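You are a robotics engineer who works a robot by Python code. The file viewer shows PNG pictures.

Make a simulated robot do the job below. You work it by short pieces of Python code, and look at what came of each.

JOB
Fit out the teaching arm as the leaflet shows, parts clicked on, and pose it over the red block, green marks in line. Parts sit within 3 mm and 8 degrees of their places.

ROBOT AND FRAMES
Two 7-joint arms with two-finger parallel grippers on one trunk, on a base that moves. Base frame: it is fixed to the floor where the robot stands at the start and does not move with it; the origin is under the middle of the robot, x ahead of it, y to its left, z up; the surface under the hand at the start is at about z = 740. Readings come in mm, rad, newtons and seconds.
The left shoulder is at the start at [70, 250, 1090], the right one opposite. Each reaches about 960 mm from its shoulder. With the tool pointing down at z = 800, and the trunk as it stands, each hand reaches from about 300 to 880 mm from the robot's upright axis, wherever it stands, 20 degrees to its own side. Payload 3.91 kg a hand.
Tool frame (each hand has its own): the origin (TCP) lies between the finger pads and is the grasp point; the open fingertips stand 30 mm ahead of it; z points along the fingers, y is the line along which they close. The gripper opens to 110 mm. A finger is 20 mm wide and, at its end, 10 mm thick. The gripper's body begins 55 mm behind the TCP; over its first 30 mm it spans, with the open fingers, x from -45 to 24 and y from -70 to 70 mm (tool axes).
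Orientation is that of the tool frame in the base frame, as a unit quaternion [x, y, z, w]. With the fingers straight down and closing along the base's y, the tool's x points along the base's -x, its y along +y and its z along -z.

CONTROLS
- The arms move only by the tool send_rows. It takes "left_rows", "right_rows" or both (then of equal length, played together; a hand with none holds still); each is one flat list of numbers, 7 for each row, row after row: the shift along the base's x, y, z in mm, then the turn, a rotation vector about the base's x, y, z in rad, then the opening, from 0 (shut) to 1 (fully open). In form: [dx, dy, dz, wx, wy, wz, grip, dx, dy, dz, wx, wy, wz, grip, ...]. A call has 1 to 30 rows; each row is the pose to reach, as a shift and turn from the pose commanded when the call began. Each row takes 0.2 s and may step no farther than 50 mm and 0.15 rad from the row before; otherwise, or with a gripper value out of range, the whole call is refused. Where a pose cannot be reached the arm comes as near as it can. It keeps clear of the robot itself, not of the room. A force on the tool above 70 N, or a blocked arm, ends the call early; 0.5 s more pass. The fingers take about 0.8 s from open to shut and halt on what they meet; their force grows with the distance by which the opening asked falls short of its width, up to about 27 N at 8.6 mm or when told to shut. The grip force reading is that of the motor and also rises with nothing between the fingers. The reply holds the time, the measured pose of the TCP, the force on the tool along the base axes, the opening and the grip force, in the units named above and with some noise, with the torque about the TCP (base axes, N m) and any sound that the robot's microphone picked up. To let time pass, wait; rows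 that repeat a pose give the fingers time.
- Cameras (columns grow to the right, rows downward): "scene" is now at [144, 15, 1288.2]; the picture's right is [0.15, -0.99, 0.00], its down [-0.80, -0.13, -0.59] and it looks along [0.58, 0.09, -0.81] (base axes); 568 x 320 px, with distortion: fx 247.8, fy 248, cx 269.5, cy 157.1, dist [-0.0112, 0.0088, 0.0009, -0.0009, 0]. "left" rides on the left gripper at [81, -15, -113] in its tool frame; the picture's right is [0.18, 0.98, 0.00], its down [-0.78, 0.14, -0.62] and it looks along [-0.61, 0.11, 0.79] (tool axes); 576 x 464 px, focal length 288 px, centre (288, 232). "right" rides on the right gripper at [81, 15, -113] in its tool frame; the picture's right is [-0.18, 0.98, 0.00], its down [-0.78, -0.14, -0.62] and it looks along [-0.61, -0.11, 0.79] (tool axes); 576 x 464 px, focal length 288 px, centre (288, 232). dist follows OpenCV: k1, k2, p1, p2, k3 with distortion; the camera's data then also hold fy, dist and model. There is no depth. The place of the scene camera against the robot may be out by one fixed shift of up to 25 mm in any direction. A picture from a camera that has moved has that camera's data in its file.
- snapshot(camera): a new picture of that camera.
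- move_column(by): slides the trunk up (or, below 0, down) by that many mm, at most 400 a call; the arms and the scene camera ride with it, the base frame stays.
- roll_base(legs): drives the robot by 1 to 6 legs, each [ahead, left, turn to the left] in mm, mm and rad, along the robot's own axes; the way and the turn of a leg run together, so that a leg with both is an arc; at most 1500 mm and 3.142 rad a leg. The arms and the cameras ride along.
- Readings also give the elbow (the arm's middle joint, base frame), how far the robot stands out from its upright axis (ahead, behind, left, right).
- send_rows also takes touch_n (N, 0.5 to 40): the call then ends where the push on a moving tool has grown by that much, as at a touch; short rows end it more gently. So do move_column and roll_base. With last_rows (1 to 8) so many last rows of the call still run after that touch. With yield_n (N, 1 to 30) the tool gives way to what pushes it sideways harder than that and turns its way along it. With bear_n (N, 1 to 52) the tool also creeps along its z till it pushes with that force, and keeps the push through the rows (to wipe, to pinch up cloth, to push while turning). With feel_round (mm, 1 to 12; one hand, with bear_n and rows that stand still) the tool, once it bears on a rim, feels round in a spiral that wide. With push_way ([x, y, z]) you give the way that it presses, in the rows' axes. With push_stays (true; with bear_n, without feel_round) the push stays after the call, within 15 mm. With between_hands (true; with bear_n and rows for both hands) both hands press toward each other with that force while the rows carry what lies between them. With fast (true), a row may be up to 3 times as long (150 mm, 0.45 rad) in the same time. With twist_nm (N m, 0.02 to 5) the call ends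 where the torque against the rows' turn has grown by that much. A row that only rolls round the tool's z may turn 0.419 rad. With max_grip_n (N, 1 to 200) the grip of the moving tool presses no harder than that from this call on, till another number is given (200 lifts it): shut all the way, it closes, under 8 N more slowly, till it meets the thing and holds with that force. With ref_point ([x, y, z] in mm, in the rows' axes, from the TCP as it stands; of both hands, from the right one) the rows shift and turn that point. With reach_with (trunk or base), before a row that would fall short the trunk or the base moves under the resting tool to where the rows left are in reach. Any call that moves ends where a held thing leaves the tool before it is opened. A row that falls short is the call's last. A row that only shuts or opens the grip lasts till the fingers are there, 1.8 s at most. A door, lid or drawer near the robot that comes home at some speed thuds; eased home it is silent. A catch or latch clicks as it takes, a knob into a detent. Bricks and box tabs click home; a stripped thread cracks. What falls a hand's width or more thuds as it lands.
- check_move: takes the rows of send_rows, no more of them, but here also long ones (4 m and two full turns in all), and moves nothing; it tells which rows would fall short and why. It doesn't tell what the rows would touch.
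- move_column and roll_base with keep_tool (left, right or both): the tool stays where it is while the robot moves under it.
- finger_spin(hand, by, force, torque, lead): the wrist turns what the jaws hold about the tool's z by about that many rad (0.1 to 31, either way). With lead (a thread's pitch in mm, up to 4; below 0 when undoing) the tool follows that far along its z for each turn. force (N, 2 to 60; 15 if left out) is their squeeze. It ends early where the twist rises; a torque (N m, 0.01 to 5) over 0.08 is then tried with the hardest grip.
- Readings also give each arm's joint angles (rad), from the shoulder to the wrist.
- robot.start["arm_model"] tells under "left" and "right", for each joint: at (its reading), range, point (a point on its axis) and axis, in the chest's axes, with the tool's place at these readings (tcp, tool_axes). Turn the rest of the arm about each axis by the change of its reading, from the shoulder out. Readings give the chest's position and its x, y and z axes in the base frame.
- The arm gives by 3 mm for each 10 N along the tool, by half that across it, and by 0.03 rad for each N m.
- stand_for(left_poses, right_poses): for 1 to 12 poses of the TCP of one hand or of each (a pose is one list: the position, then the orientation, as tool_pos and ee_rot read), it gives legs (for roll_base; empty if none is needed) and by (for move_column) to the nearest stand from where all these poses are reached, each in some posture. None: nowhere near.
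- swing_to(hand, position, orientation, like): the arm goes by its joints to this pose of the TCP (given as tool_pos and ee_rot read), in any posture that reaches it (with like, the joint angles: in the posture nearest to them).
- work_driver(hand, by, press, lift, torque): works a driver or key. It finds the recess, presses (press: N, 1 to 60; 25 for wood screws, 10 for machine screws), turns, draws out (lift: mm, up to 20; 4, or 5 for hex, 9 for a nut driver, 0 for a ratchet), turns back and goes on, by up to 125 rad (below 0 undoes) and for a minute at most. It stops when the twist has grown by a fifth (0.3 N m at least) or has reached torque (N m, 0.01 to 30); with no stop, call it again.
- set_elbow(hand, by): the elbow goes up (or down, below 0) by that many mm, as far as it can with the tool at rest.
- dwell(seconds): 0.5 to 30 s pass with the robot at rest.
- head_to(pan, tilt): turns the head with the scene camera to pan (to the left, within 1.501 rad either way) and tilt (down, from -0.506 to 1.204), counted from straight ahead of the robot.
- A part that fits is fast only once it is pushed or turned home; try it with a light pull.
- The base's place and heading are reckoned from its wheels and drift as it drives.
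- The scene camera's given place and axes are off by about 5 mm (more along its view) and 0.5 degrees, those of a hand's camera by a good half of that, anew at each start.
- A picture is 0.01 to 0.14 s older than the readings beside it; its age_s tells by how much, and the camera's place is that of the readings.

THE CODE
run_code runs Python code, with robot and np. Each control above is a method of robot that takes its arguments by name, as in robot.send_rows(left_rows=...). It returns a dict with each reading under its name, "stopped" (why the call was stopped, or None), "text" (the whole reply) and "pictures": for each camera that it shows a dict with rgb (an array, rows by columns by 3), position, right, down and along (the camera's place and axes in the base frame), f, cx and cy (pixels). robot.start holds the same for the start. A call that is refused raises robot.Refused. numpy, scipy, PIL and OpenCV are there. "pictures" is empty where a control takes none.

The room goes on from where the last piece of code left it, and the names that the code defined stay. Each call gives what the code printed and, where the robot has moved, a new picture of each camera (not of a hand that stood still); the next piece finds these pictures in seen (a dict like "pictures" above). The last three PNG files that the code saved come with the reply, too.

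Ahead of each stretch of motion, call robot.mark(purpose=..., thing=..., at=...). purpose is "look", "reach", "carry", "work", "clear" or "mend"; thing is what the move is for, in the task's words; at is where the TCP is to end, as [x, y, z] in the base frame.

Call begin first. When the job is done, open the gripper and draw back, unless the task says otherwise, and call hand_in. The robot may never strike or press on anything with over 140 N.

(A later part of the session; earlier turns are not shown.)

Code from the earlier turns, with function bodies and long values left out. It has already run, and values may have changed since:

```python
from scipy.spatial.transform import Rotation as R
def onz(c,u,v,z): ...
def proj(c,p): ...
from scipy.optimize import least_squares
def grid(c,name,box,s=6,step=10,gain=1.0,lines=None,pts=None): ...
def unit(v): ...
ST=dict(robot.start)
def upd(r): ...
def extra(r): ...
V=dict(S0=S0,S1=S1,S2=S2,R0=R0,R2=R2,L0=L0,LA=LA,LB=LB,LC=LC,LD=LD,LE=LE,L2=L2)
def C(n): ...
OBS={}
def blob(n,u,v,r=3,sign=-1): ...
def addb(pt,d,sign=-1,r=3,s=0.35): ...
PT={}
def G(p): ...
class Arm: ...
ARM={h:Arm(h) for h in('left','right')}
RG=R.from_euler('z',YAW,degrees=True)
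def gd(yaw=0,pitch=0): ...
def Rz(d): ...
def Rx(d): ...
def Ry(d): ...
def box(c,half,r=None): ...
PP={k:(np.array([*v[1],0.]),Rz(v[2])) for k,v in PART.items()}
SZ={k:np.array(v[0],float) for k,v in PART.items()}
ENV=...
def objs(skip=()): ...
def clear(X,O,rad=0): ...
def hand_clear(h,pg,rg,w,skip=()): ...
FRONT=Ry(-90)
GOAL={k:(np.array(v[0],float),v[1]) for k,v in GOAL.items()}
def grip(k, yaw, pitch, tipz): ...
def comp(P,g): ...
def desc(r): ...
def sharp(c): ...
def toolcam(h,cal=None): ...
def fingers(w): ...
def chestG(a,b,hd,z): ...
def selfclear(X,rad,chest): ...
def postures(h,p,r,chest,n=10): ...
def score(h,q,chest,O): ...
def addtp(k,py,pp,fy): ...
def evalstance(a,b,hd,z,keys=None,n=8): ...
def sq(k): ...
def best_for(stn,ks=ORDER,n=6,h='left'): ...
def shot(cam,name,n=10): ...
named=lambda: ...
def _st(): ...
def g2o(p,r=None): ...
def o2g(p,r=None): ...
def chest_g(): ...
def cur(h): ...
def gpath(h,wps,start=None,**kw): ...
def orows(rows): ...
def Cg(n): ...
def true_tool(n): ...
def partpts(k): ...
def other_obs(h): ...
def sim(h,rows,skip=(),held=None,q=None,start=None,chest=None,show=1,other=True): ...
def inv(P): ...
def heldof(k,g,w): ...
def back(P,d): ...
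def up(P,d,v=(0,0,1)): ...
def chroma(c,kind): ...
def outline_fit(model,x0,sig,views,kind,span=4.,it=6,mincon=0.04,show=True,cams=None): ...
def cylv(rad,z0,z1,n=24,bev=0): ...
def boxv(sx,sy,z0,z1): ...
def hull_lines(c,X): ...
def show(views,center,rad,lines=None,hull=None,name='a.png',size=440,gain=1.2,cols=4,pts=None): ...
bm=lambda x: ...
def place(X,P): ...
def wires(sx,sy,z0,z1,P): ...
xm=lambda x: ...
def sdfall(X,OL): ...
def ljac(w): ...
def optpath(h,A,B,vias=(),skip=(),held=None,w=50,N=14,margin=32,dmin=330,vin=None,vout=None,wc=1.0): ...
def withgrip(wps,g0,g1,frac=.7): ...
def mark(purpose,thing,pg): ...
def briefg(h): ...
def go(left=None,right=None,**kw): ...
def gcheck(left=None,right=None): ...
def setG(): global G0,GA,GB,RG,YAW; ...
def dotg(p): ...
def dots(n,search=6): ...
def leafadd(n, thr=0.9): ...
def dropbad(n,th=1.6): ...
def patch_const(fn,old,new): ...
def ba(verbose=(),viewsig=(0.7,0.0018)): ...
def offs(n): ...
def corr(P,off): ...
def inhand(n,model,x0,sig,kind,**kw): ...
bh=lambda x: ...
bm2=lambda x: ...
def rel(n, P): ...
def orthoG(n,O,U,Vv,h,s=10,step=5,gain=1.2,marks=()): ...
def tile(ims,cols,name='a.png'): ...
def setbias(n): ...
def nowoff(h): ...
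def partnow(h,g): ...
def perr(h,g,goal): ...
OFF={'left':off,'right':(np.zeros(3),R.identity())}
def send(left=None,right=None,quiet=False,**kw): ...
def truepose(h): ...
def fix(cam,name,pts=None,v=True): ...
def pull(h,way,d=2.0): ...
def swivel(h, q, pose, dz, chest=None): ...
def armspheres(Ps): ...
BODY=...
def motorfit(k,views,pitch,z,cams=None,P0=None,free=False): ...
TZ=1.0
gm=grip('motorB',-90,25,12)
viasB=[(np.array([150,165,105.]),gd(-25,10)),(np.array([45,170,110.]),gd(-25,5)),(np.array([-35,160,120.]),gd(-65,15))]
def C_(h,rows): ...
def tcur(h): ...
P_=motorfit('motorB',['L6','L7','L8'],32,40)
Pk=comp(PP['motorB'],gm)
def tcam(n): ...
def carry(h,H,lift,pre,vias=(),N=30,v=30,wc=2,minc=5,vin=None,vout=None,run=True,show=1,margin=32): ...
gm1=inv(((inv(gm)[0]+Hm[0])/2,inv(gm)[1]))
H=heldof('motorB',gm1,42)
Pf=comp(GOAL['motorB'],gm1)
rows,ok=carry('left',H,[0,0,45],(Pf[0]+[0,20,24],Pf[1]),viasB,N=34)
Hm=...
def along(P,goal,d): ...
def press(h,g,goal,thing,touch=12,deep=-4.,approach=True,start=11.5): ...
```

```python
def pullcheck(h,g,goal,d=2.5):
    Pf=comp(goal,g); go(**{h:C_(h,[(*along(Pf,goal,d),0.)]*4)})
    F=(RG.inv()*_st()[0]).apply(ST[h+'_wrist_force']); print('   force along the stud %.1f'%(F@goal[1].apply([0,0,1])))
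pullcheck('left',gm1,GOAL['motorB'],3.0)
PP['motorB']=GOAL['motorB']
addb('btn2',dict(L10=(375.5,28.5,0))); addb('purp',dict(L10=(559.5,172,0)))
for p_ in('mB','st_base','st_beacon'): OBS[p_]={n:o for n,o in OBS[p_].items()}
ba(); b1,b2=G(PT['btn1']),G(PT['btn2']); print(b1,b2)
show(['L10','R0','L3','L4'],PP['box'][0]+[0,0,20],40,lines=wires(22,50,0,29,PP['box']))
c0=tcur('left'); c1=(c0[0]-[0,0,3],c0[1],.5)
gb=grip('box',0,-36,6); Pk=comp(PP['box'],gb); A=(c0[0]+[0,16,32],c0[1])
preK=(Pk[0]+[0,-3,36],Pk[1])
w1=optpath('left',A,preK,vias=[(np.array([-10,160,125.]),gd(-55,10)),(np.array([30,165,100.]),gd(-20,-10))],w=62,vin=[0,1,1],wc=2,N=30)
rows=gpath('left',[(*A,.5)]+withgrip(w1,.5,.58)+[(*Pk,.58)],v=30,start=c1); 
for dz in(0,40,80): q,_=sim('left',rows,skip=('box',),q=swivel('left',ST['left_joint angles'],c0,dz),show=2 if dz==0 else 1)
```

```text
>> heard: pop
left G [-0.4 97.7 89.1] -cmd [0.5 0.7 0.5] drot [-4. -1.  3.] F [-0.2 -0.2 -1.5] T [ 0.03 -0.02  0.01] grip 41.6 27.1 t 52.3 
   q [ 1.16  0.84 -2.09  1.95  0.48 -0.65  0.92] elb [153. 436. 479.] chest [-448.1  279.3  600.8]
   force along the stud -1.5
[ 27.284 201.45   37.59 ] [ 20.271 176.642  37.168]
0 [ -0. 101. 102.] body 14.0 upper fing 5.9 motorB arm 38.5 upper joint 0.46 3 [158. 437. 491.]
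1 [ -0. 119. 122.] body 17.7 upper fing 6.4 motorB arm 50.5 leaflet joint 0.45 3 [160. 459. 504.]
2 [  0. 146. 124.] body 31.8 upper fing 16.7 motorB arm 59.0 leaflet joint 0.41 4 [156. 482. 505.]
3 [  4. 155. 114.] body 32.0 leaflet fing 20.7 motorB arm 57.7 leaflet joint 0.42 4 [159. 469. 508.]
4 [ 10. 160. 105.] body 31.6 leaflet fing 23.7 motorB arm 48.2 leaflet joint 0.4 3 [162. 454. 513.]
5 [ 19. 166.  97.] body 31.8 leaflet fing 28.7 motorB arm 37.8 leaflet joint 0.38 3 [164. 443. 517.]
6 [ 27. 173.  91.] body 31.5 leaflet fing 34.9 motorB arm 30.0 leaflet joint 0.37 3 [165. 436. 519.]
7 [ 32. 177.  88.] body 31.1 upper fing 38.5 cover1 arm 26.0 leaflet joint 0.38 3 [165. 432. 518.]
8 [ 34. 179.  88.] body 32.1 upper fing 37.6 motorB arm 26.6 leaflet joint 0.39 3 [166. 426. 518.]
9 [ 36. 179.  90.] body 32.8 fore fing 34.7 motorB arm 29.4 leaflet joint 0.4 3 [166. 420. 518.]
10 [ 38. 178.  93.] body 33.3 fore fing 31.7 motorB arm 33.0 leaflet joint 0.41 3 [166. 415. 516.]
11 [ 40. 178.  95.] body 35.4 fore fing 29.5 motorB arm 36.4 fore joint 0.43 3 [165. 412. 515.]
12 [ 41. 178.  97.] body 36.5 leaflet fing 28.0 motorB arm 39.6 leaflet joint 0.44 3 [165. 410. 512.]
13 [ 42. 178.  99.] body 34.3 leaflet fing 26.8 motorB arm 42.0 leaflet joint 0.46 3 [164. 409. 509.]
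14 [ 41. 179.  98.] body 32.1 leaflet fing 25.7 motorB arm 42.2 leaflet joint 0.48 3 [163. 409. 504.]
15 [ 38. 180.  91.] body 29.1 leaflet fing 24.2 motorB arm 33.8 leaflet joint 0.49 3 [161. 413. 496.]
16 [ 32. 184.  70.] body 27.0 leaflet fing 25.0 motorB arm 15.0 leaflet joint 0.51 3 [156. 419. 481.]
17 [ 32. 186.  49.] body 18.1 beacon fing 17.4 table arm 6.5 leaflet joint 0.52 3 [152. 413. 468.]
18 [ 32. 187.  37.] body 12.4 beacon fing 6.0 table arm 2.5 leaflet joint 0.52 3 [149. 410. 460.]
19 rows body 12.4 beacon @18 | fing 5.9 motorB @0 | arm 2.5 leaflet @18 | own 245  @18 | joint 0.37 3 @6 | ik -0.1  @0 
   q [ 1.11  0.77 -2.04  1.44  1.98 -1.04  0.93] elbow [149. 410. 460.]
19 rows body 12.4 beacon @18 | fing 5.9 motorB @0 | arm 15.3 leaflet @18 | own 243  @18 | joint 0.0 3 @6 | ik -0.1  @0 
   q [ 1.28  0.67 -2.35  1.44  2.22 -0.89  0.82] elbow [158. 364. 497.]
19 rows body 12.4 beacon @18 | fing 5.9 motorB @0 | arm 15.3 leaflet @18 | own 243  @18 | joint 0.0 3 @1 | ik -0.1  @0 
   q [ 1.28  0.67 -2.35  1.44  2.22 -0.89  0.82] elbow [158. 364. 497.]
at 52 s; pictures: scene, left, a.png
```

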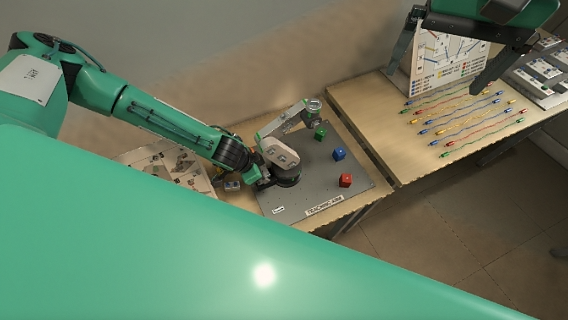

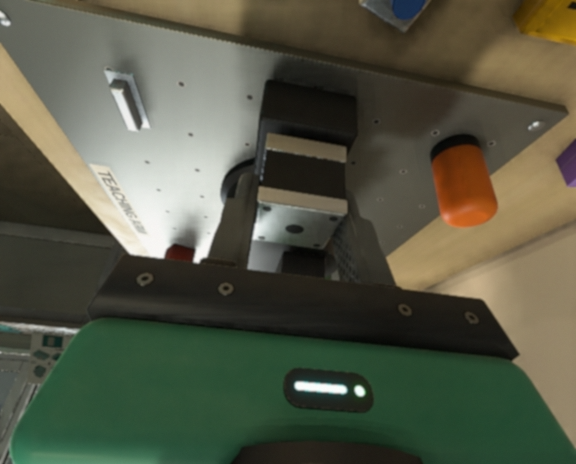

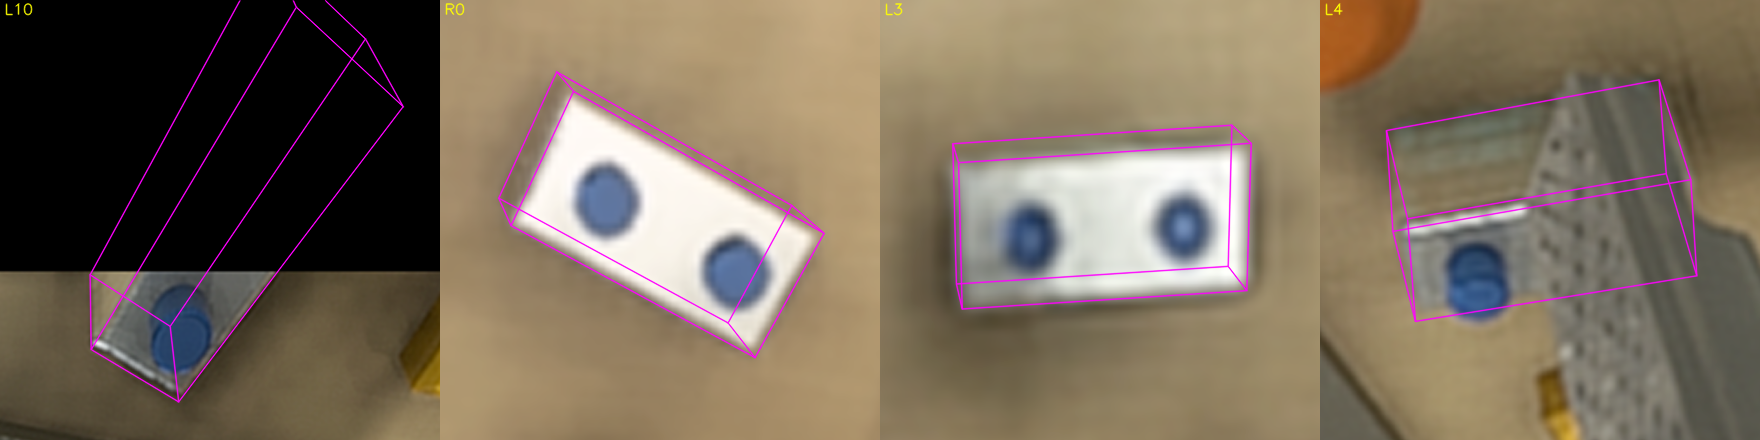

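```python
Pf=comp(GOAL['motorB'],gm1)
mark('mend','base motor (lift clear, press home again)',Pf[0])
go(left=C_('left',gpath('left',[along(Pf,GOAL['motorB'],11.5)],start=tcur('left'),v=10)))
r=press('left',gm1,GOAL['motorB'],'base motor',touch=20,deep=-9,approach=False)
fix('left','L11'); print(comp(true_tool('L11'),inv(gm1))[0])
```

```text
left G [ 0.6 98.4 98.1] -cmd [1.5 1.4 1. ] drot [-0.  1.  3.] F [ 0.4 -0.1 -2.5] T [ 0.01  0.03 -0.02] grip 41.6 26.7 t 53.0 
   q [ 1.18  0.85 -2.09  1.97  0.49 -0.66  0.91] elb [155. 437. 485.] chest [-448.3  279.5  600.8]
  >> heard: snap
  >> stopped in row 8 (left hand): the force on the tool changed by as much as was asked; the commanded pose now lies on the row's line, as far along as the tool got
left G [-0.3 96.4 86.1] -cmd [ 0.6 -0.6  0. ] drot [-7. -2.  3.] F [1.3 0.3 0. ] T [-0.05  0.01  0.  ] grip 41.6 26.6 t 55.4 
   q [ 1.17  0.83 -2.1   1.94  0.47 -0.64  0.93] elb [155. 431. 479.] chest [-449.3  279.5  599. ]
   part vs seat (seat axes): [-0.  -0.   0.5] rot [-0. -0. -0.]
L11 13 rms 0.13 [-0.4 -0.5 -0. ] [-0.4  0.5 -0.4] sd [0.5 0.5 0.5]
((13, array([0.4, 0.6])), 0) L11 true [-0.1 98.  84.9] true-cmd [ 0.9  0.9 -1.1] [-6.  0.  4.] true-reading [ 0.2  1.5 -1.1] [1. 2. 1.]
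[ 0.073 90.383 41.945]
at 55 s; pictures: scene, left
```

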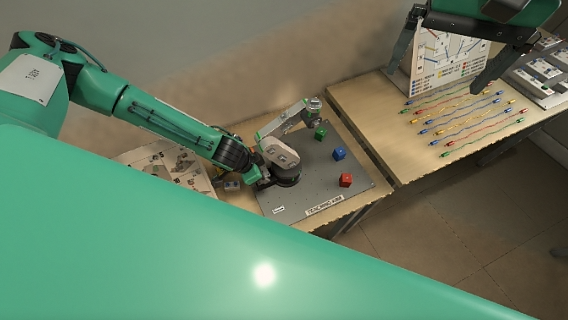

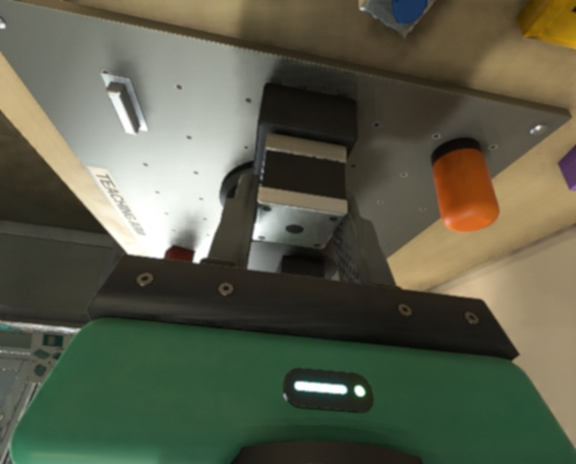

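```python
def Fg(h): return (RG.inv()*_st()[0]).apply(ST[h+'_wrist_force'])
def pull(h,way,d):
    p,r,g_=cur(h); go(**{h:[(p+unit(way)*d,r,g_)]*4}); print('   force along the stud %.1f'%(Fg(h)@unit(way)))
pull('left',[0,0,1],1.6)
```

```text
left G [-0.3 96.4 86. ] -cmd [ 0.6 -0.6 -1.6] drot [-5.  0.  3.] F [-0.4 -3.2 -7.2] T [-0.09 -0.04  0.02] grip 41.6 27.2 t 56.3 
   q [ 1.17  0.84 -2.1   1.95  0.46 -0.64  0.93] elb [155. 435. 480.] chest [-447.8  278.2  599.4]
   force along the stud -7.2
at 56 s; pictures: scene
```

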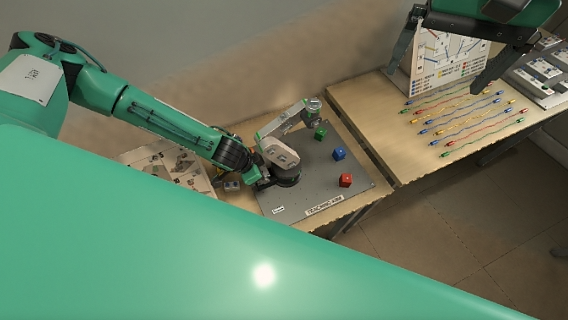

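```python
SZ['box']=np.array([20,48,37.]); PP['box']=(np.array([*((b1+b2)/2)[:2],TZ]),Rz(np.degrees(np.arctan2(*(b1-b2)[[1,0]]))-90))
c0=tcur('left'); c1=(c0[0]-[0,0,1.6],c0[1],.5)
gb=grip('box',0,-36,5); Pk=comp(PP['box'],gb); A=(c0[0]+[0,20,28],c0[1])
preK=(Pk[0]+[2,-4,45],Pk[1])
w1=optpath('left',A,preK,vias=[(np.array([-10,160,125.]),gd(-55,10)),(np.array([30,165,100.]),gd(-20,-10))],w=62,vin=[0,1,1],wc=2,N=30)
rows=[c1]+gpath('left',[(*A,.5)]+withgrip(w1,.5,.56),v=30,start=c1); q,wst=sim('left',rows[1:],skip=('box',),start=c1)
mark('reach','button box',Pk[0])
if min(wst[k][0] for k in('body','arm'))>8:
    go(left=C_('left',rows))
    r=robot.set_elbow(hand='left',by=45); upd(r); extra(r); briefg('left')
    fix('left','L12')
    show(['L12'],PP['box'][0]+[0,0,20],50,lines=wires(20,48,0,28,PP['box']),size=700,pts=[b1,b2])
    r1=gpath('left',[(*Pk,.56)],v=20,start=tcur('left')); sim('left',r1,skip=('box',))
```

```text
18 rows body 19.8 upper @0 | fing 6.2 motorB @1 | arm 21.5 leaflet @17 | own 252  @13 | joint 0.37 3 @5 | ik -0.1  @0 
   q [ 1.2   0.82 -2.05  1.55  1.97 -1.07  0.99] elbow [159. 423. 487.]
left G [ 34.4 182.4  80. ] -cmd [ 1.6  0.4 -2.3] drot [-2.  7.  3.] F [ 0.6 -0.4  0.8] T [-0.01  0.01 -0.01] grip 61.1 0.0 t 60.6 
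   q [ 1.16  0.83 -2.    1.55  1.94 -1.1   1.01] elb [156. 431. 482.] chest [-449.2  279.9  602.6]
left G [ 34.2 182.3  80.3] -cmd [ 1.5  0.4 -2. ] drot [ 3.  3. -1.] F [-0.4 -0.3  0.2] T [0.03 0.01 0.  ] grip 61.1 0.0 t 61.8 
   q [ 1.39  0.72 -2.36  1.56  2.19 -0.92  0.9 ] elb [167. 376. 529.] chest [-447.8  279.4  598.8]
L12 5 rms 0.07 [-0.8  1.9 -0.4] [-1.1 -1.4 -1.1] sd [0.6 0.6 0.5]
((4, array([ 3.1, -3.5])), 1) L12 true [ 34.4 181.4  80.2] true-cmd [ 1.2 -0.3 -1.9] [1. 1. 0.] true-reading [-0.2 -0.6  0.1] [-2. -2.  1.]
4 rows body 12.0 beacon @3 | fing 5.0 table @3 | arm 14.2 leaflet @3 | own 244  @2 | joint 0.21 3 @0 | ik -0.1  @1 
   q [ 1.28  0.68 -2.34  1.45  2.21 -0.89  0.83] elbow [159. 366. 494.]
at 62 s; pictures: scene, left, a.png
```

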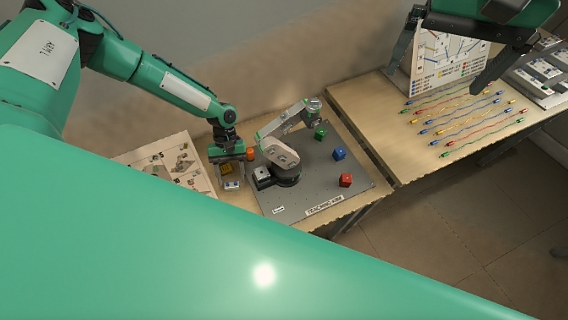

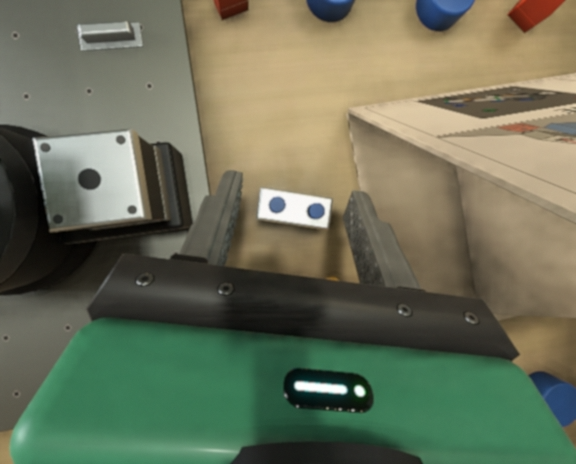

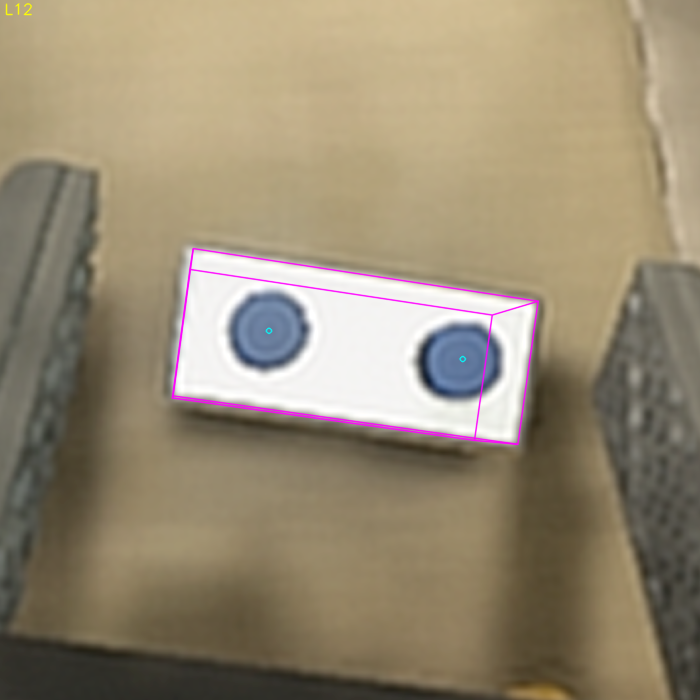

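```python
go(left=C_('left',r1+[(*Pk,0.)]))
shot('left','L13'); c=tcam('L13'); Hn=inv(gb)
def boxin(n,Hn):
    c=tcam(n); loc=np.array([[0,13,36.3],[0,-13,36.3]]); ob=[]
    for l in loc:
        u,v=proj(c,place(l,Hn)); ob.append(blob(n,u,v,11,-1))
    f=lambda x:np.r_[(proj(c,place(loc,(Hn[0]+Hn[1].apply(x[:3]),Hn[1])))-ob).ravel()/.3,x/[3,3,.4]]
    s=least_squares(f,np.zeros(3)); print('shift in part axes',s.x.round(2),s.fun.round(1)); return (Hn[0]+Hn[1].apply(s.x),Hn[1])
Hb=boxin('L13',Hn); gb1=inv(Hb)
show([c],Hb[0]+Hb[1].apply([0,0,20]),50,lines=wires(20,48,0,28,Hb),size=600)
H=heldof('box',gb1,48); GOAL['box']=(np.array([-110,81.3,7.3]),Rz(180)); Pf=comp(GOAL['box'],gb1)
viasK=[(np.array([-40,190,130.]),gd(-40,-15)),(np.array([-110,170,130.]),gd(-110,-15))]
rows,ok=carry('left',H,[0,0,22],(Pf[0]+[-12,0,35],Pf[1]),viasK,N=30,run=False,show=2)
```

```text
left G [ 28.8 187.   37.6] -cmd [-1.5 -0.1 -0.5] drot [ 2.  2. -5.] F [-1.1  0.1  3.6] T [-0.03 -0.01  0.04] grip 49.4 26.8 t 63.8 
   q [ 1.19  0.74 -2.17  1.46  2.06 -0.97  0.91] elb [154. 396. 477.] chest [-448.   279.2  599. ]
shift in part axes [ 1.81 -0.35 -0.5 ] [ 2.8 -1.  -2.7  0.9  0.6 -0.1 -1.3]
0 [ 32. 187.  52.] body 16.1 beacon fing 13.1 table arm 9.6 leaflet joint 0.39 3 part 7.6 table [158. 399. 485.]
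1 [ 25. 180.  68.] body 26.8 beacon fing 27.6 motorB arm 16.0 leaflet joint 0.4 3 part 23.3 table [160. 395. 492.]
2 [  4. 168.  84.] body 26.1 leaflet fing 17.7 motorB arm 22.5 leaflet joint 0.4 3 part 27.6 base [162. 393. 500.]
3 [-22. 168.  93.] body 25.3 fore fing 19.1 motorB arm 23.2 leaflet joint 0.38 3 part 27.5 motorB [164. 403. 508.]
4 [-45. 177.  94.] body 25.4 fore fing 36.3 motorB arm 22.3 leaflet joint 0.33 3 part 36.0 motorB [166. 408. 515.]
5 [-60. 186.  94.] body 28.8 upper fing 42.9 leaflet arm 31.0 leaflet joint 0.28 3 part 49.7 fing2 [167. 403. 519.]
6 [-67. 190.  95.] body 31.2 upper fing 44.7 leaflet arm 36.2 upper joint 0.24 3 part 44.2 fing2 [167. 392. 523.]
7 [-73. 192.  96.] body 36.8 upper fing 43.1 fing2 arm 36.8 upper joint 0.22 3 part 41.0 fing2 [167. 380. 525.]
8 [-76. 194.  97.] body 36.0 upper fing 41.2 fing2 arm 35.4 upper joint 0.2 3 part 39.1 fing2 [166. 366. 527.]
9 [-79. 194.  99.] body 35.3 upper fing 40.1 fing2 arm 34.8 upper joint 0.18 3 part 38.3 fing2 [164. 351. 530.]
10 [-81. 195. 101.] body 35.8 upper fing 39.9 fing2 arm 35.2 upper joint 0.17 3 part 38.3 fing2 [162. 335. 533.]
11 [-83. 195. 104.] body 37.9 upper fing 40.0 fing2 arm 37.6 upper joint 0.15 3 part 38.7 fing2 [159. 319. 536.]
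12 [-84. 194. 106.] body 41.4 upper fing 40.6 fing2 arm 41.5 upper joint 0.13 3 part 39.9 fing2 [155. 302. 539.]
13 [-86. 193. 109.] body 39.5 upper fing 42.0 fing2 arm 46.2 upper joint 0.11 3 part 41.5 fing2 [150. 284. 543.]
14 [-87. 191. 111.] body 33.1 upper fing 43.8 fing2 arm 51.1 upper joint 0.09 3 part 43.2 fing2 [145. 266. 547.]
15 [-89. 187. 113.] body 32.2 upper fing 45.4 fing2 arm 56.3 upper joint 0.08 3 part 44.3 fing2 [138. 248. 550.]
16 [-91. 182. 115.] body 36.5 upper fing 46.5 fing2 arm 62.0 upper joint 0.07 3 part 44.7 fing2 [129. 230. 554.]
17 [-94. 175. 115.] body 44.8 upper fing 45.5 fing2 arm 68.1 upper joint 0.06 3 part 43.2 fing2 [119. 211. 555.]
18 [-98. 167. 114.] body 49.8 upper fing 43.2 fing2 arm 73.4 upper joint 0.05 3 part 40.6 fing2 [108. 192. 556.]
19 [-102.  158.  111.] body 51.0 upper fing 40.4 fing2 arm 78.7 upper joint 0.04 3 part 37.2 fing2 [ 96. 175. 556.]
20 [-106.  149.  108.] body 52.3 upper fing 37.4 fing2 arm 81.5 upper joint 0.03 3 part 33.6 fing2 [ 83. 158. 556.]
21 [-110.  140.  106.] body 56.4 upper fing 34.7 fing2 arm 84.9 upper joint 0.02 3 part 30.4 fing2 [ 68. 140. 555.]
22 [-114.  131.  102.] body 60.2 upper fing 31.4 fing2 arm 89.6 upper joint 0.0 3 part 27.4 fing2 [ 51. 124. 553.]
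23 [-117.  121.   97.] body 66.1 upper fing 27.9 fing2 arm 93.6 upper joint 0.0 3 part 26.4 fing2 [ 40. 115. 546.]
24 [-121.  112.   93.] body 74.3 upper fing 27.0 fing2 arm 96.1 upper joint 0.0 3 part 27.3 fing2 [ 30. 107. 538.]
25 [-124.  102.   88.] body 73.8 upper fing 27.8 fing2 arm 98.3 upper joint 0.0 3 part 31.8 fing2 [ 20. 101. 529.]
26 [-126.   92.   83.] body 75.8 upper fing 32.3 fing2 arm 99.2 upper joint 0.0 3 part 38.4 fing2 [ 13.  98. 519.]
27 [-128.   84.   80.] body 81.0 upper fing 38.6 fing2 arm 98.5 wrist joint 0.0 3 part 37.3 plate [  8.  96. 512.]
28 [-128.   81.   78.] body 84.6 fing2 fing 41.4 plate arm 98.0 wrist joint 0.0 3 part 35.9 plate [  6.  96. 508.]
29 rows body 16.1 beacon @0 | fing 13.1 table @0 | arm 9.6 leaflet @0 | own 114  @28 | joint 0.0 3 @22 | ik -0.1  @0 | part 7.6 table @0 
   q [ 1.38 -0.12 -2.57  1.86  0.93 -1.39  0.  ] elbow [  6.  96. 508.]
at 64 s; pictures: scene, left, a.png
```

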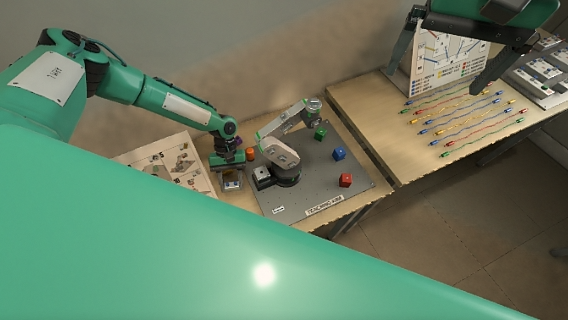

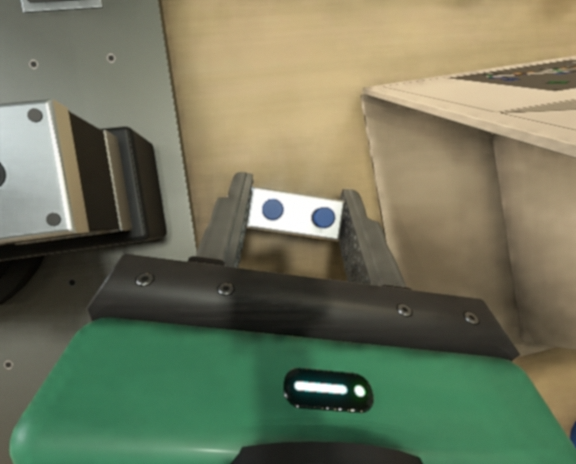

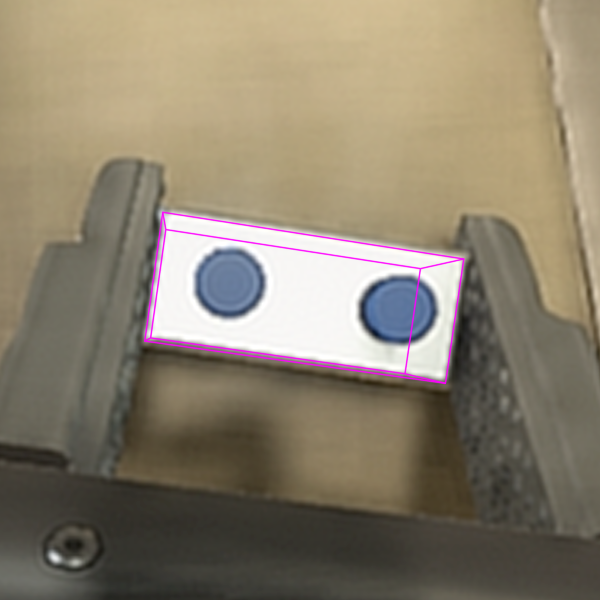

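```python
def relax(h,q,ch,dt=.1,k=1.2):
    A=ARM[h]; mid=A.lim.mean(1); hw=(A.lim[:,1]-A.lim[:,0])/2; ex=np.sign(q-mid)*np.maximum(np.abs(q-mid)-.8*hw,0)
    if not ex.any(): return q
    x,M,Ps,As=A.fk(q,ch); J=np.vstack([np.cross(As,x-Ps).T/300,As.T]); n=np.linalg.svd(J)[2][-1]
    return np.clip(q-n*(n@ex)*k*dt,A.lim[:,0],A.lim[:,1])
def sim(h,rows,skip=(),held=None,q=None,start=None,chest=None,show=1,other=True):
    ch=chest or chest_g(); q=np.array(ST[h+'_joint angles']) if q is None else q; st=start or cur(h)
    O=objs(tuple(skip)+((held[0],) if held else ()))
    if other: O['other']=other_obs(h)
    worst={}; p0,r0=st[:2]
    for i,(p,r,g) in enumerate(rows):
        line={}
        for t in(.5,1.):
            pp=p0+(p-p0)*t; rr=R.from_rotvec((r*r0.inv()).as_rotvec()*t)*r0
            q,e=ARM[h].ik(pp,rr,relax(h,q,ch),ch); x,M,Ps,As=ARM[h].fk(q,ch); X,rad=armspheres(Ps)
            jm=np.minimum(q-ARM[h].lim[:,0],ARM[h].lim[:,1]-q)
            w=g*110 if not held else held[3]
            c=dict(body=clear(pp+rr.apply(BODY[h]),O),fing=clear(pp+rr.apply(fingers(w)),O),arm=clear(X,O,rad),own=(round(min(selfclear(X[4:],rad[4:],ch),selfclear(x+BODY[h][::7]@M.T,0,ch))),''),joint=(round(float(jm.min()),2),int(jm.argmin())+1),ik=(-round(e*300,1),''))
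            if held: c['part']=clear(pp+rr.apply(held[1]+held[2].apply(partpts(held[0]))),O)
            for k,v in c.items():
                if k not in worst or v[0]<worst[k][0]: worst[k]=(*v,i)
                if k not in line or v[0]<line[k][0]: line[k]=v
        if show>1 and (i%(show-1)==0 or i==len(rows)-1): print(i,p.round(0),' '.join('%s %s %s'%(k,*v) for k,v in line.items() if k not in('ik','own')),Ps[3].round(0))
        p0,r0=p,r
    if show: print(len(rows),'rows',' | '.join('%s %s %s @%d'%(k,*v) for k,v in worst.items()),'\n   q',q.round(2),'elbow',Ps[3].round(0))
    return q,worst
SZ['box']=np.array([20,50,37.])
mark('carry','button box',Pf[0])
rows,ok=carry('left',H,[-8,-8,24],(Pf[0]+[-10,0,26],Pf[1]),viasK,N=30)
if ok:
    fix('left','L14'); boxin('L14',Hb)
    grid(sharp(Cg('L14')),'a.png',(0,0,576,300),3,20,pts=[G(PT[p]) for p in PT if p.startswith('d_')],lines=wires(8,32,0,8.5,GOAL['box']))
```

```text
29 rows body 15.3 beacon @0 | fing 11.9 table @0 | arm 8.4 leaflet @0 | own 116  @28 | joint 0.2 3 @27 | ik -0.1  @0 | part 6.4 table @0 
   q [ 1.21  0.08 -2.37  1.84  0.75 -1.58 -0.18] elbow [ 48. 162. 444.]
left G [-128.1   79.6   71.4] -cmd [-0.5 -1.7  0.5] drot [ 2. -0.  1.] F [-0.4 -1.  -1.1] T [-0.03 -0.    0.  ] grip 49.4 26.6 t 70.6 
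   q [ 1.16  0.12 -2.31  1.84  0.7  -1.64 -0.22] elb [ 53. 178. 429.] chest [-449.3  278.2  598.5]
L14 14 rms 0.06 [0.3 0.6 0.3] [-1.1 -0.4  0.6] sd [0.5 0.5 0.5]
((14, array([-0.1, -1.6])), 0) L14 true [-127.9   79.9   69.8] true-cmd [-0.2 -1.2 -1. ] [ 1. -4.  3.] true-reading [ 0.3  0.4 -1.5] [-1. -3.  2.]
shift in part axes [ 2.68 -3.47  6.36] [-28.3 -13.1  27.2  12.6   0.9  -1.2  15.9]
at 71 s; pictures: scene, left, a.png
```

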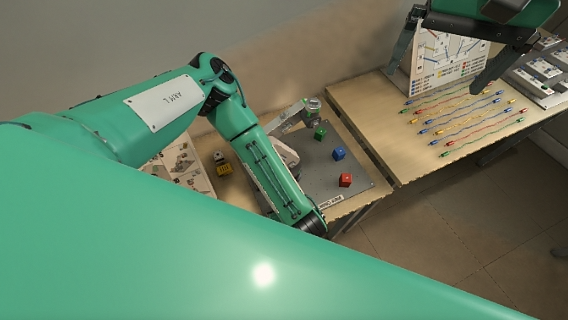

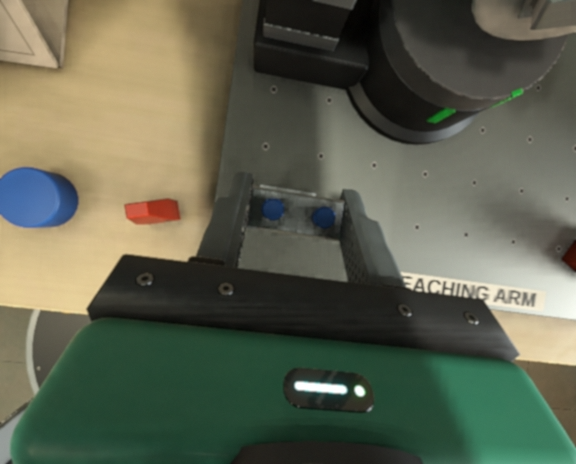

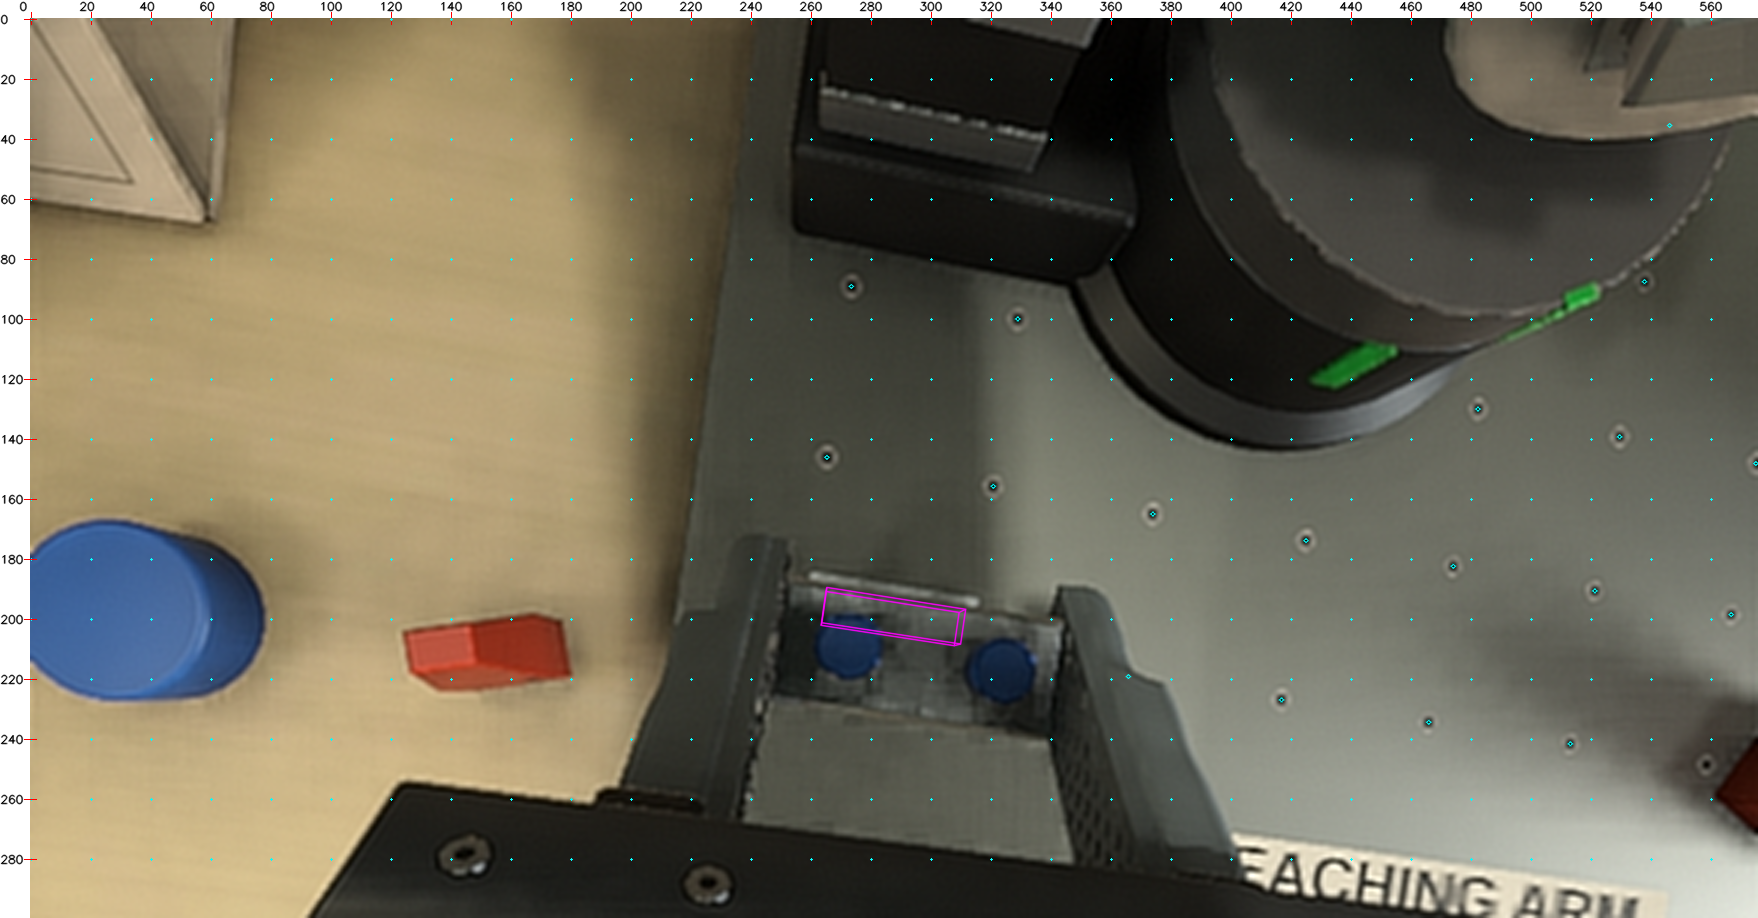

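```python
r=press('left',gb1,GOAL['box'],'button box',touch=18,deep=-8)
fix('left','L15'); print(comp(true_tool('L15'),inv(gb1))[0])
```

```text
left G [-115.3   83.4   53.9] -cmd [ 0.8  1.2 -1.5] drot [-3.  9. -7.] F [ 0.1  0.3 -1. ] T [ 0.03  0.01 -0.02] grip 49.4 26.6 t 71.4 
   q [ 1.12  0.18 -2.28  1.82  0.64 -1.62 -0.28] elb [ 58. 198. 414.] chest [-449.2  278.4  598.8]
  >> heard: snap
  >> stopped in row 7 (left hand): the force on the tool changed by as much as was asked; the commanded pose now lies on the row's line, as far along as the tool got
left G [-115.9   80.6   46.4] -cmd [ 0.2 -1.6  0. ] drot [ 2.  5. -6.] F [-2.4 -2.4 -2.1] T [ 0.01  0.07 -0.07] grip 49.4 26.4 t 73.3 
   q [ 1.08  0.18 -2.26  1.79  0.61 -1.62 -0.31] elb [ 60. 207. 403.] chest [-449.5  277.7  598.2]
   part vs seat (seat axes): [0.  0.  2.5] rot [-0.  0. -0.]
L15 13 rms 0.06 [-0.1  0.6  0.6] [-0.5  0.   0.1] sd [0.5 0.5 0.5]
((13, array([ 0.9, -1.5])), 0) L15 true [-116.3   81.6   46. ] true-cmd [-0.1 -0.6 -0.3] [ 2.  6. -4.] true-reading [-0.3  1.  -0.3] [0. 1. 2.]
[-110.298   81.912   10.333]
at 73 s; pictures: scene, left
```

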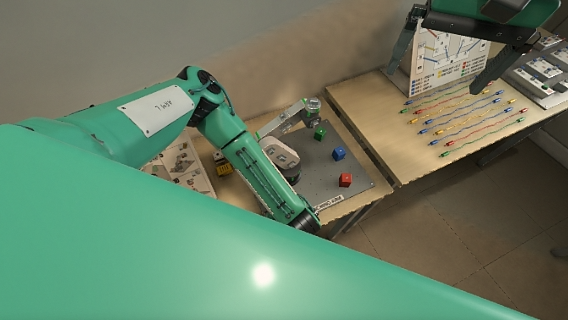

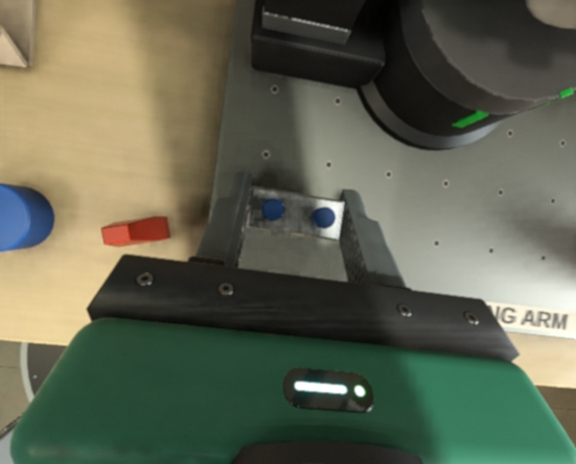

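```python
print(dots('L13'),leafadd('L13'))
for n in('L12',):
    for p_ in('btn1','btn2'):
        u,v=proj(C(n),PT[p_]); addb(p_,{n:(u,v,9)},-1)
Pm=GOAL['motorB']
for i,l in enumerate([[0,0,0]]+[[x*16,y*16,0] for x in(-1,1) for y in(-1,1)]):
    X=place(np.array(l)+[0,0,40.],Pm)
    for n in('L12','L13'):
        u,v=proj(Cg(n),X)
        if 9<u<570 and 9<v<250: addb(f'mBf{i}',{n:(u,v,14 if i==0 else 9)},-1)
ba(('L12','L13'))
print({p:G(PT[p]).round(1) for p in PT if p.startswith(('mBf','btn'))})
tt=true_tool('L13'); print(tt[0],Pk[0],'part bottom by my in-hand pose',comp(tt,inv(gb1))[0])
```

```text
(2, array([ 2.3, -2.2])) 0
L12 9 rms 0.47 [-0.9  1.9 -0.4] [-0.6 -0.8 -0.9] sd [0.5 0.5 0.5]
L13 4 rms 0.28 [-0.3  1.  -0.5] [-1.  -1.  -1.5] sd [0.6 0.5 0.6]
{'btn1': array([ 27.6, 201.2,  35.7]), 'btn2': array([ 20.4, 176.5,  36.8]), 'mBf2': array([-16.4, 106. ,  81.2]), 'mBf4': array([ 16.7, 106.4,  82.1])}
[ 31.044 188.301  38.107] [ 31.614 186.831  36.148] part bottom by my in-hand pose [ 24.809 189.664   2.463]
at 73 s; pictures: none, as the robot has not moved
```

```python
pull('left',[0,0,1],0.9)
PP['box']=GOAL['box']
# leaflet's prop is a solid wedge
print([G(onz(C('L12'),*uv,740.5)).round(0) for uv in((472,292),(458,167),(500,316))],[G(onz(C('L13'),*uv,740.5)).round(0) for uv in((520,330),(492,140))])
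grid(sharp(Cg('L12')),'a.png',(330,60,576,440),3,20,gain=1.4,lines=[(np.array([a,340,1.]),np.array([a+10,340,1.])) for a in range(-40,140,20)]+[(np.array([130,340,1.]),np.array([130,590,1.]))])
```

```text
left G [-115.9   80.6   46.3] -cmd [ 0.2 -1.5 -0.8] drot [-2.  4. -7.] F [-1.7 -2.5 -4.9] T [-0.04  0.04 -0.04] grip 49.4 27.1 t 74.2 
   q [ 1.08  0.18 -2.26  1.79  0.61 -1.62 -0.31] elb [ 60. 207. 403.] chest [-448.6  277.5  599.5]
   force along the stud -4.9
[array([112., 332.,   1.]), array([  8., 331.,   1.]), array([137., 355.,   1.])] [array([125., 338.,   1.]), array([ -6., 331.,   1.])]
at 74 s; pictures: scene, a.png
```

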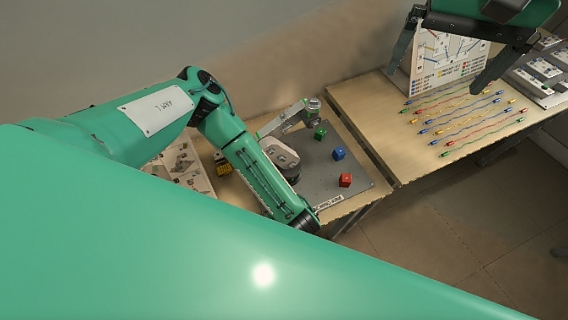

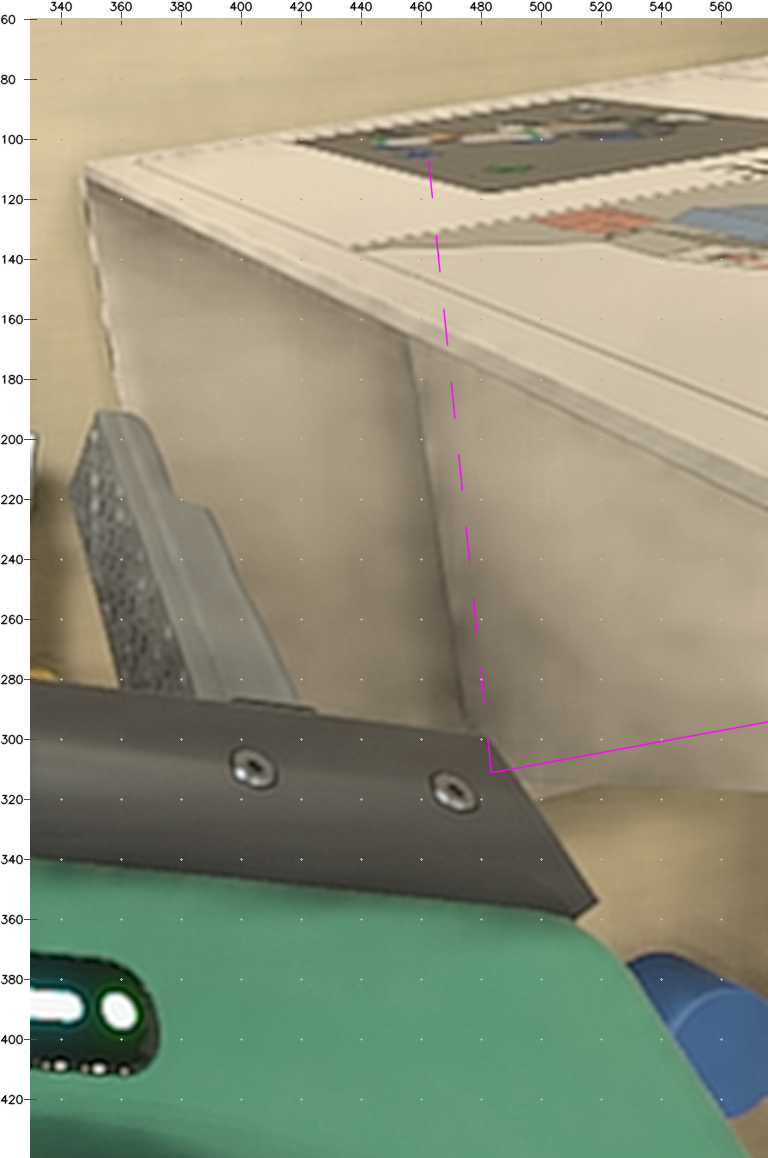

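```python
def gusset(b,a0): return [box([a0-14-8,b,125],[8,4,126],Ry(-6.4)),box([a0-50,b,60],[36,4,60]),box([a0-95,b,30],[36,4,30]),box([a0-42,b,150],[18,4,36])]
ENV['leaflet']=ENV['leaflet'][:2]+gusset(335,132)+gusset(586,120)
PP['motorA']=motorfit('motorA',['R0','LE','L2','L8','L9'] if 0 else ['R0','LE','L2','L8'],32,40)
GOAL['motorA']=(np.array([-27,1.3,117.]),Rx(-30)*FRONT)
for pit in(-30,-38):
    ga=grip('motorA',-90,pit,11); Pk=comp(PP['motorA'],ga); print(pit,hand_clear('left',*Pk,54,('motorA',)))
ga=grip('motorA',-90,-36,11); Pk=comp(PP['motorA'],ga)
c0=tcur('left'); c1=(c0[0]-[0,0,1],c0[1],.58); A=(c0[0]+[-12,0,42],c0[1])
preA=(Pk[0]+[-8,-16,40],Pk[1])
w1=optpath('left',A,preA,vias=[(np.array([-70,170,130.]),gd(-170,-10)),(np.array([50,170,120.]),gd(-170,0)),(np.array([170,190,110.]),gd(-150,-20))],w=58,vin=[0,0,1],wc=2,N=36)
rowsA=gpath('left',[(*A,.58)]+withgrip(w1,.58,.5),v=32,start=c1); q,wst=sim('left',rowsA,start=c1,show=3)
r1=gpath('left',[(*Pk,.5)],v=20,start=rowsA[-1]); q,_=sim('left',r1,skip=('motorA',),q=q,start=rowsA[-1])
H=heldof('motorA',ga,42)
for sym in(90,180,0):
    goal=(GOAL['motorA'][0],GOAL['motorA'][1]*Rz(sym)); Pf=comp(goal,ga); print(sym,desc(Pf[1]),hand_clear('left',*Pf,50,('motorA',)))
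```

```text
motorA 15 dots, med 0.16 px [223.7 291.    0.8] [ -0.   0. -26.] pitch 32.1
-30 ((14.7, 'wall'), (10.8, 'table'))
-38 ((19.0, 'wall'), (10.8, 'table'))
0 [-124.   81.   63.] body 61.3 fing2 fing 6.7 box arm 54.8 upper joint 0.32 3 [ 60. 206. 406.]
2 [-115.   97.  107.] body 55.1 upper fing 23.5 box arm 74.3 upper joint 0.34 6 [ 97. 237. 437.]
4 [-77. 142. 116.] body 35.8 upper fing 41.7 motorB arm 79.2 wall joint 0.35 3 [144. 322. 474.]
6 [-30. 175.  98.] body 32.9 upper fing 17.4 motorB arm 56.5 upper joint 0.33 3 [156. 376. 486.]
8 [ 30. 167.  95.] body 24.1 leaflet fing 16.3 motorB arm 28.8 upper joint 0.35 3 [163. 401. 505.]
10 [ 90. 163.  97.] body 29.2 upper fing 21.1 beacon arm 30.8 fore joint 0.41 3 [165. 427. 517.]
12 [142. 185.  99.] body 31.4 leaflet fing 37.5 small1 arm 32.0 leaflet joint 0.44 3 [165. 434. 520.]
14 [169. 206. 102.] body 33.7 leaflet fing 35.0 small1 arm 29.8 leaflet joint 0.46 3 [164. 438. 517.]
16 [184. 223. 102.] body 41.1 leaflet fing 47.3 small1 arm 29.7 leaflet joint 0.48 3 [163. 437. 511.]
18 [196. 242.  97.] body 45.3 wall fing 34.9 motorA arm 28.6 leaflet joint 0.5 3 [161. 436. 503.]
20 [209. 262.  86.] body 29.3 wall fing 15.7 motorA arm 27.9 leaflet joint 0.52 3 [159. 435. 493.]
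21 [212. 267.  82.] body 26.0 wall fing 12.7 motorA arm 28.4 leaflet joint 0.53 3 [158. 435. 491.]
22 rows body 24.1 leaflet @8 | fing 6.7 box @0 | arm 27.7 upper @9 | own 115  @1 | joint 0.3 6 @1 | ik -0.1  @0 
   q [ 1.19  0.85 -2.04  1.52  1.05 -1.42 -0.29] elbow [158. 435. 491.]
4 rows body 18.0 wall @3 | fing 10.8 table @3 | arm 22.2 leaflet @2 | own 250  @3 | joint 0.52 3 @0 | ik -0.1  @1 
   q [ 1.13  0.83 -2.05  1.42  1.03 -1.34 -0.31] elbow [152. 430. 471.]
90 z[ 0.81 -0.29 -0.51] x[-0.59 -0.4  -0.7 ] ((58.2, 'upper'), (10.0, 'upper'))
180 z[ 0.81 -0.51  0.29] x[-0.59 -0.7   0.4 ] ((-7.6, 'box'), (9.3, 'base'))
0 z[ 0.81  0.51 -0.29] x[-0.59  0.7  -0.4 ] ((72.4, 'plate'), (6.4, 'base'))
at 74 s; pictures: none, as the robot has not moved
```

```python
mark('clear','button box',A[0]); 
r0=[c1]+gpath('left',[(*A,.58)],start=c1,v=25,ease=False)
go(left=C_('left',r0))
mark('reach','shoulder motor',Pk[0])
rowsA=gpath('left',withgrip(w1,.58,.5),v=32,start=tcur('left'))
go(left=C_('left',rowsA))
shot('left','L16')
grid(sharp(Cg('L16')),'a.png',(0,0,576,300),3,20,pts=[G(PT[p]) for p in PT if not p.startswith('lf_')],lines=wires(42,42,0,40,PP['motorA']))
```

```text
left G [-129.2   83.4   88.9] -cmd [-1.2  1.3 -0.2] drot [-0.  5. -6.] F [ 0.3 -0.5  0.1] T [-0.    0.03 -0.02] grip 63.3 0.0 t 75.9 
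   q [ 1.12  0.19 -2.22  1.91  0.65 -1.71 -0.29] elb [ 67. 204. 415.] chest [-449.3  279.2  598.8]
left G [210.2 268.9  82.1] -cmd [-1.5  1.5 -0.1] drot [ 2.  5. -7.] F [-0.2  0.2  0.1] T [ 0.01  0.   -0.02] grip 55.6 0.0 t 80.9 
   q [ 1.24  0.85 -2.1   1.55  1.07 -1.4  -0.26] elb [160. 435. 498.] chest [-448.4  278.9  597. ]
at 81 s; pictures: scene, left, a.png
```

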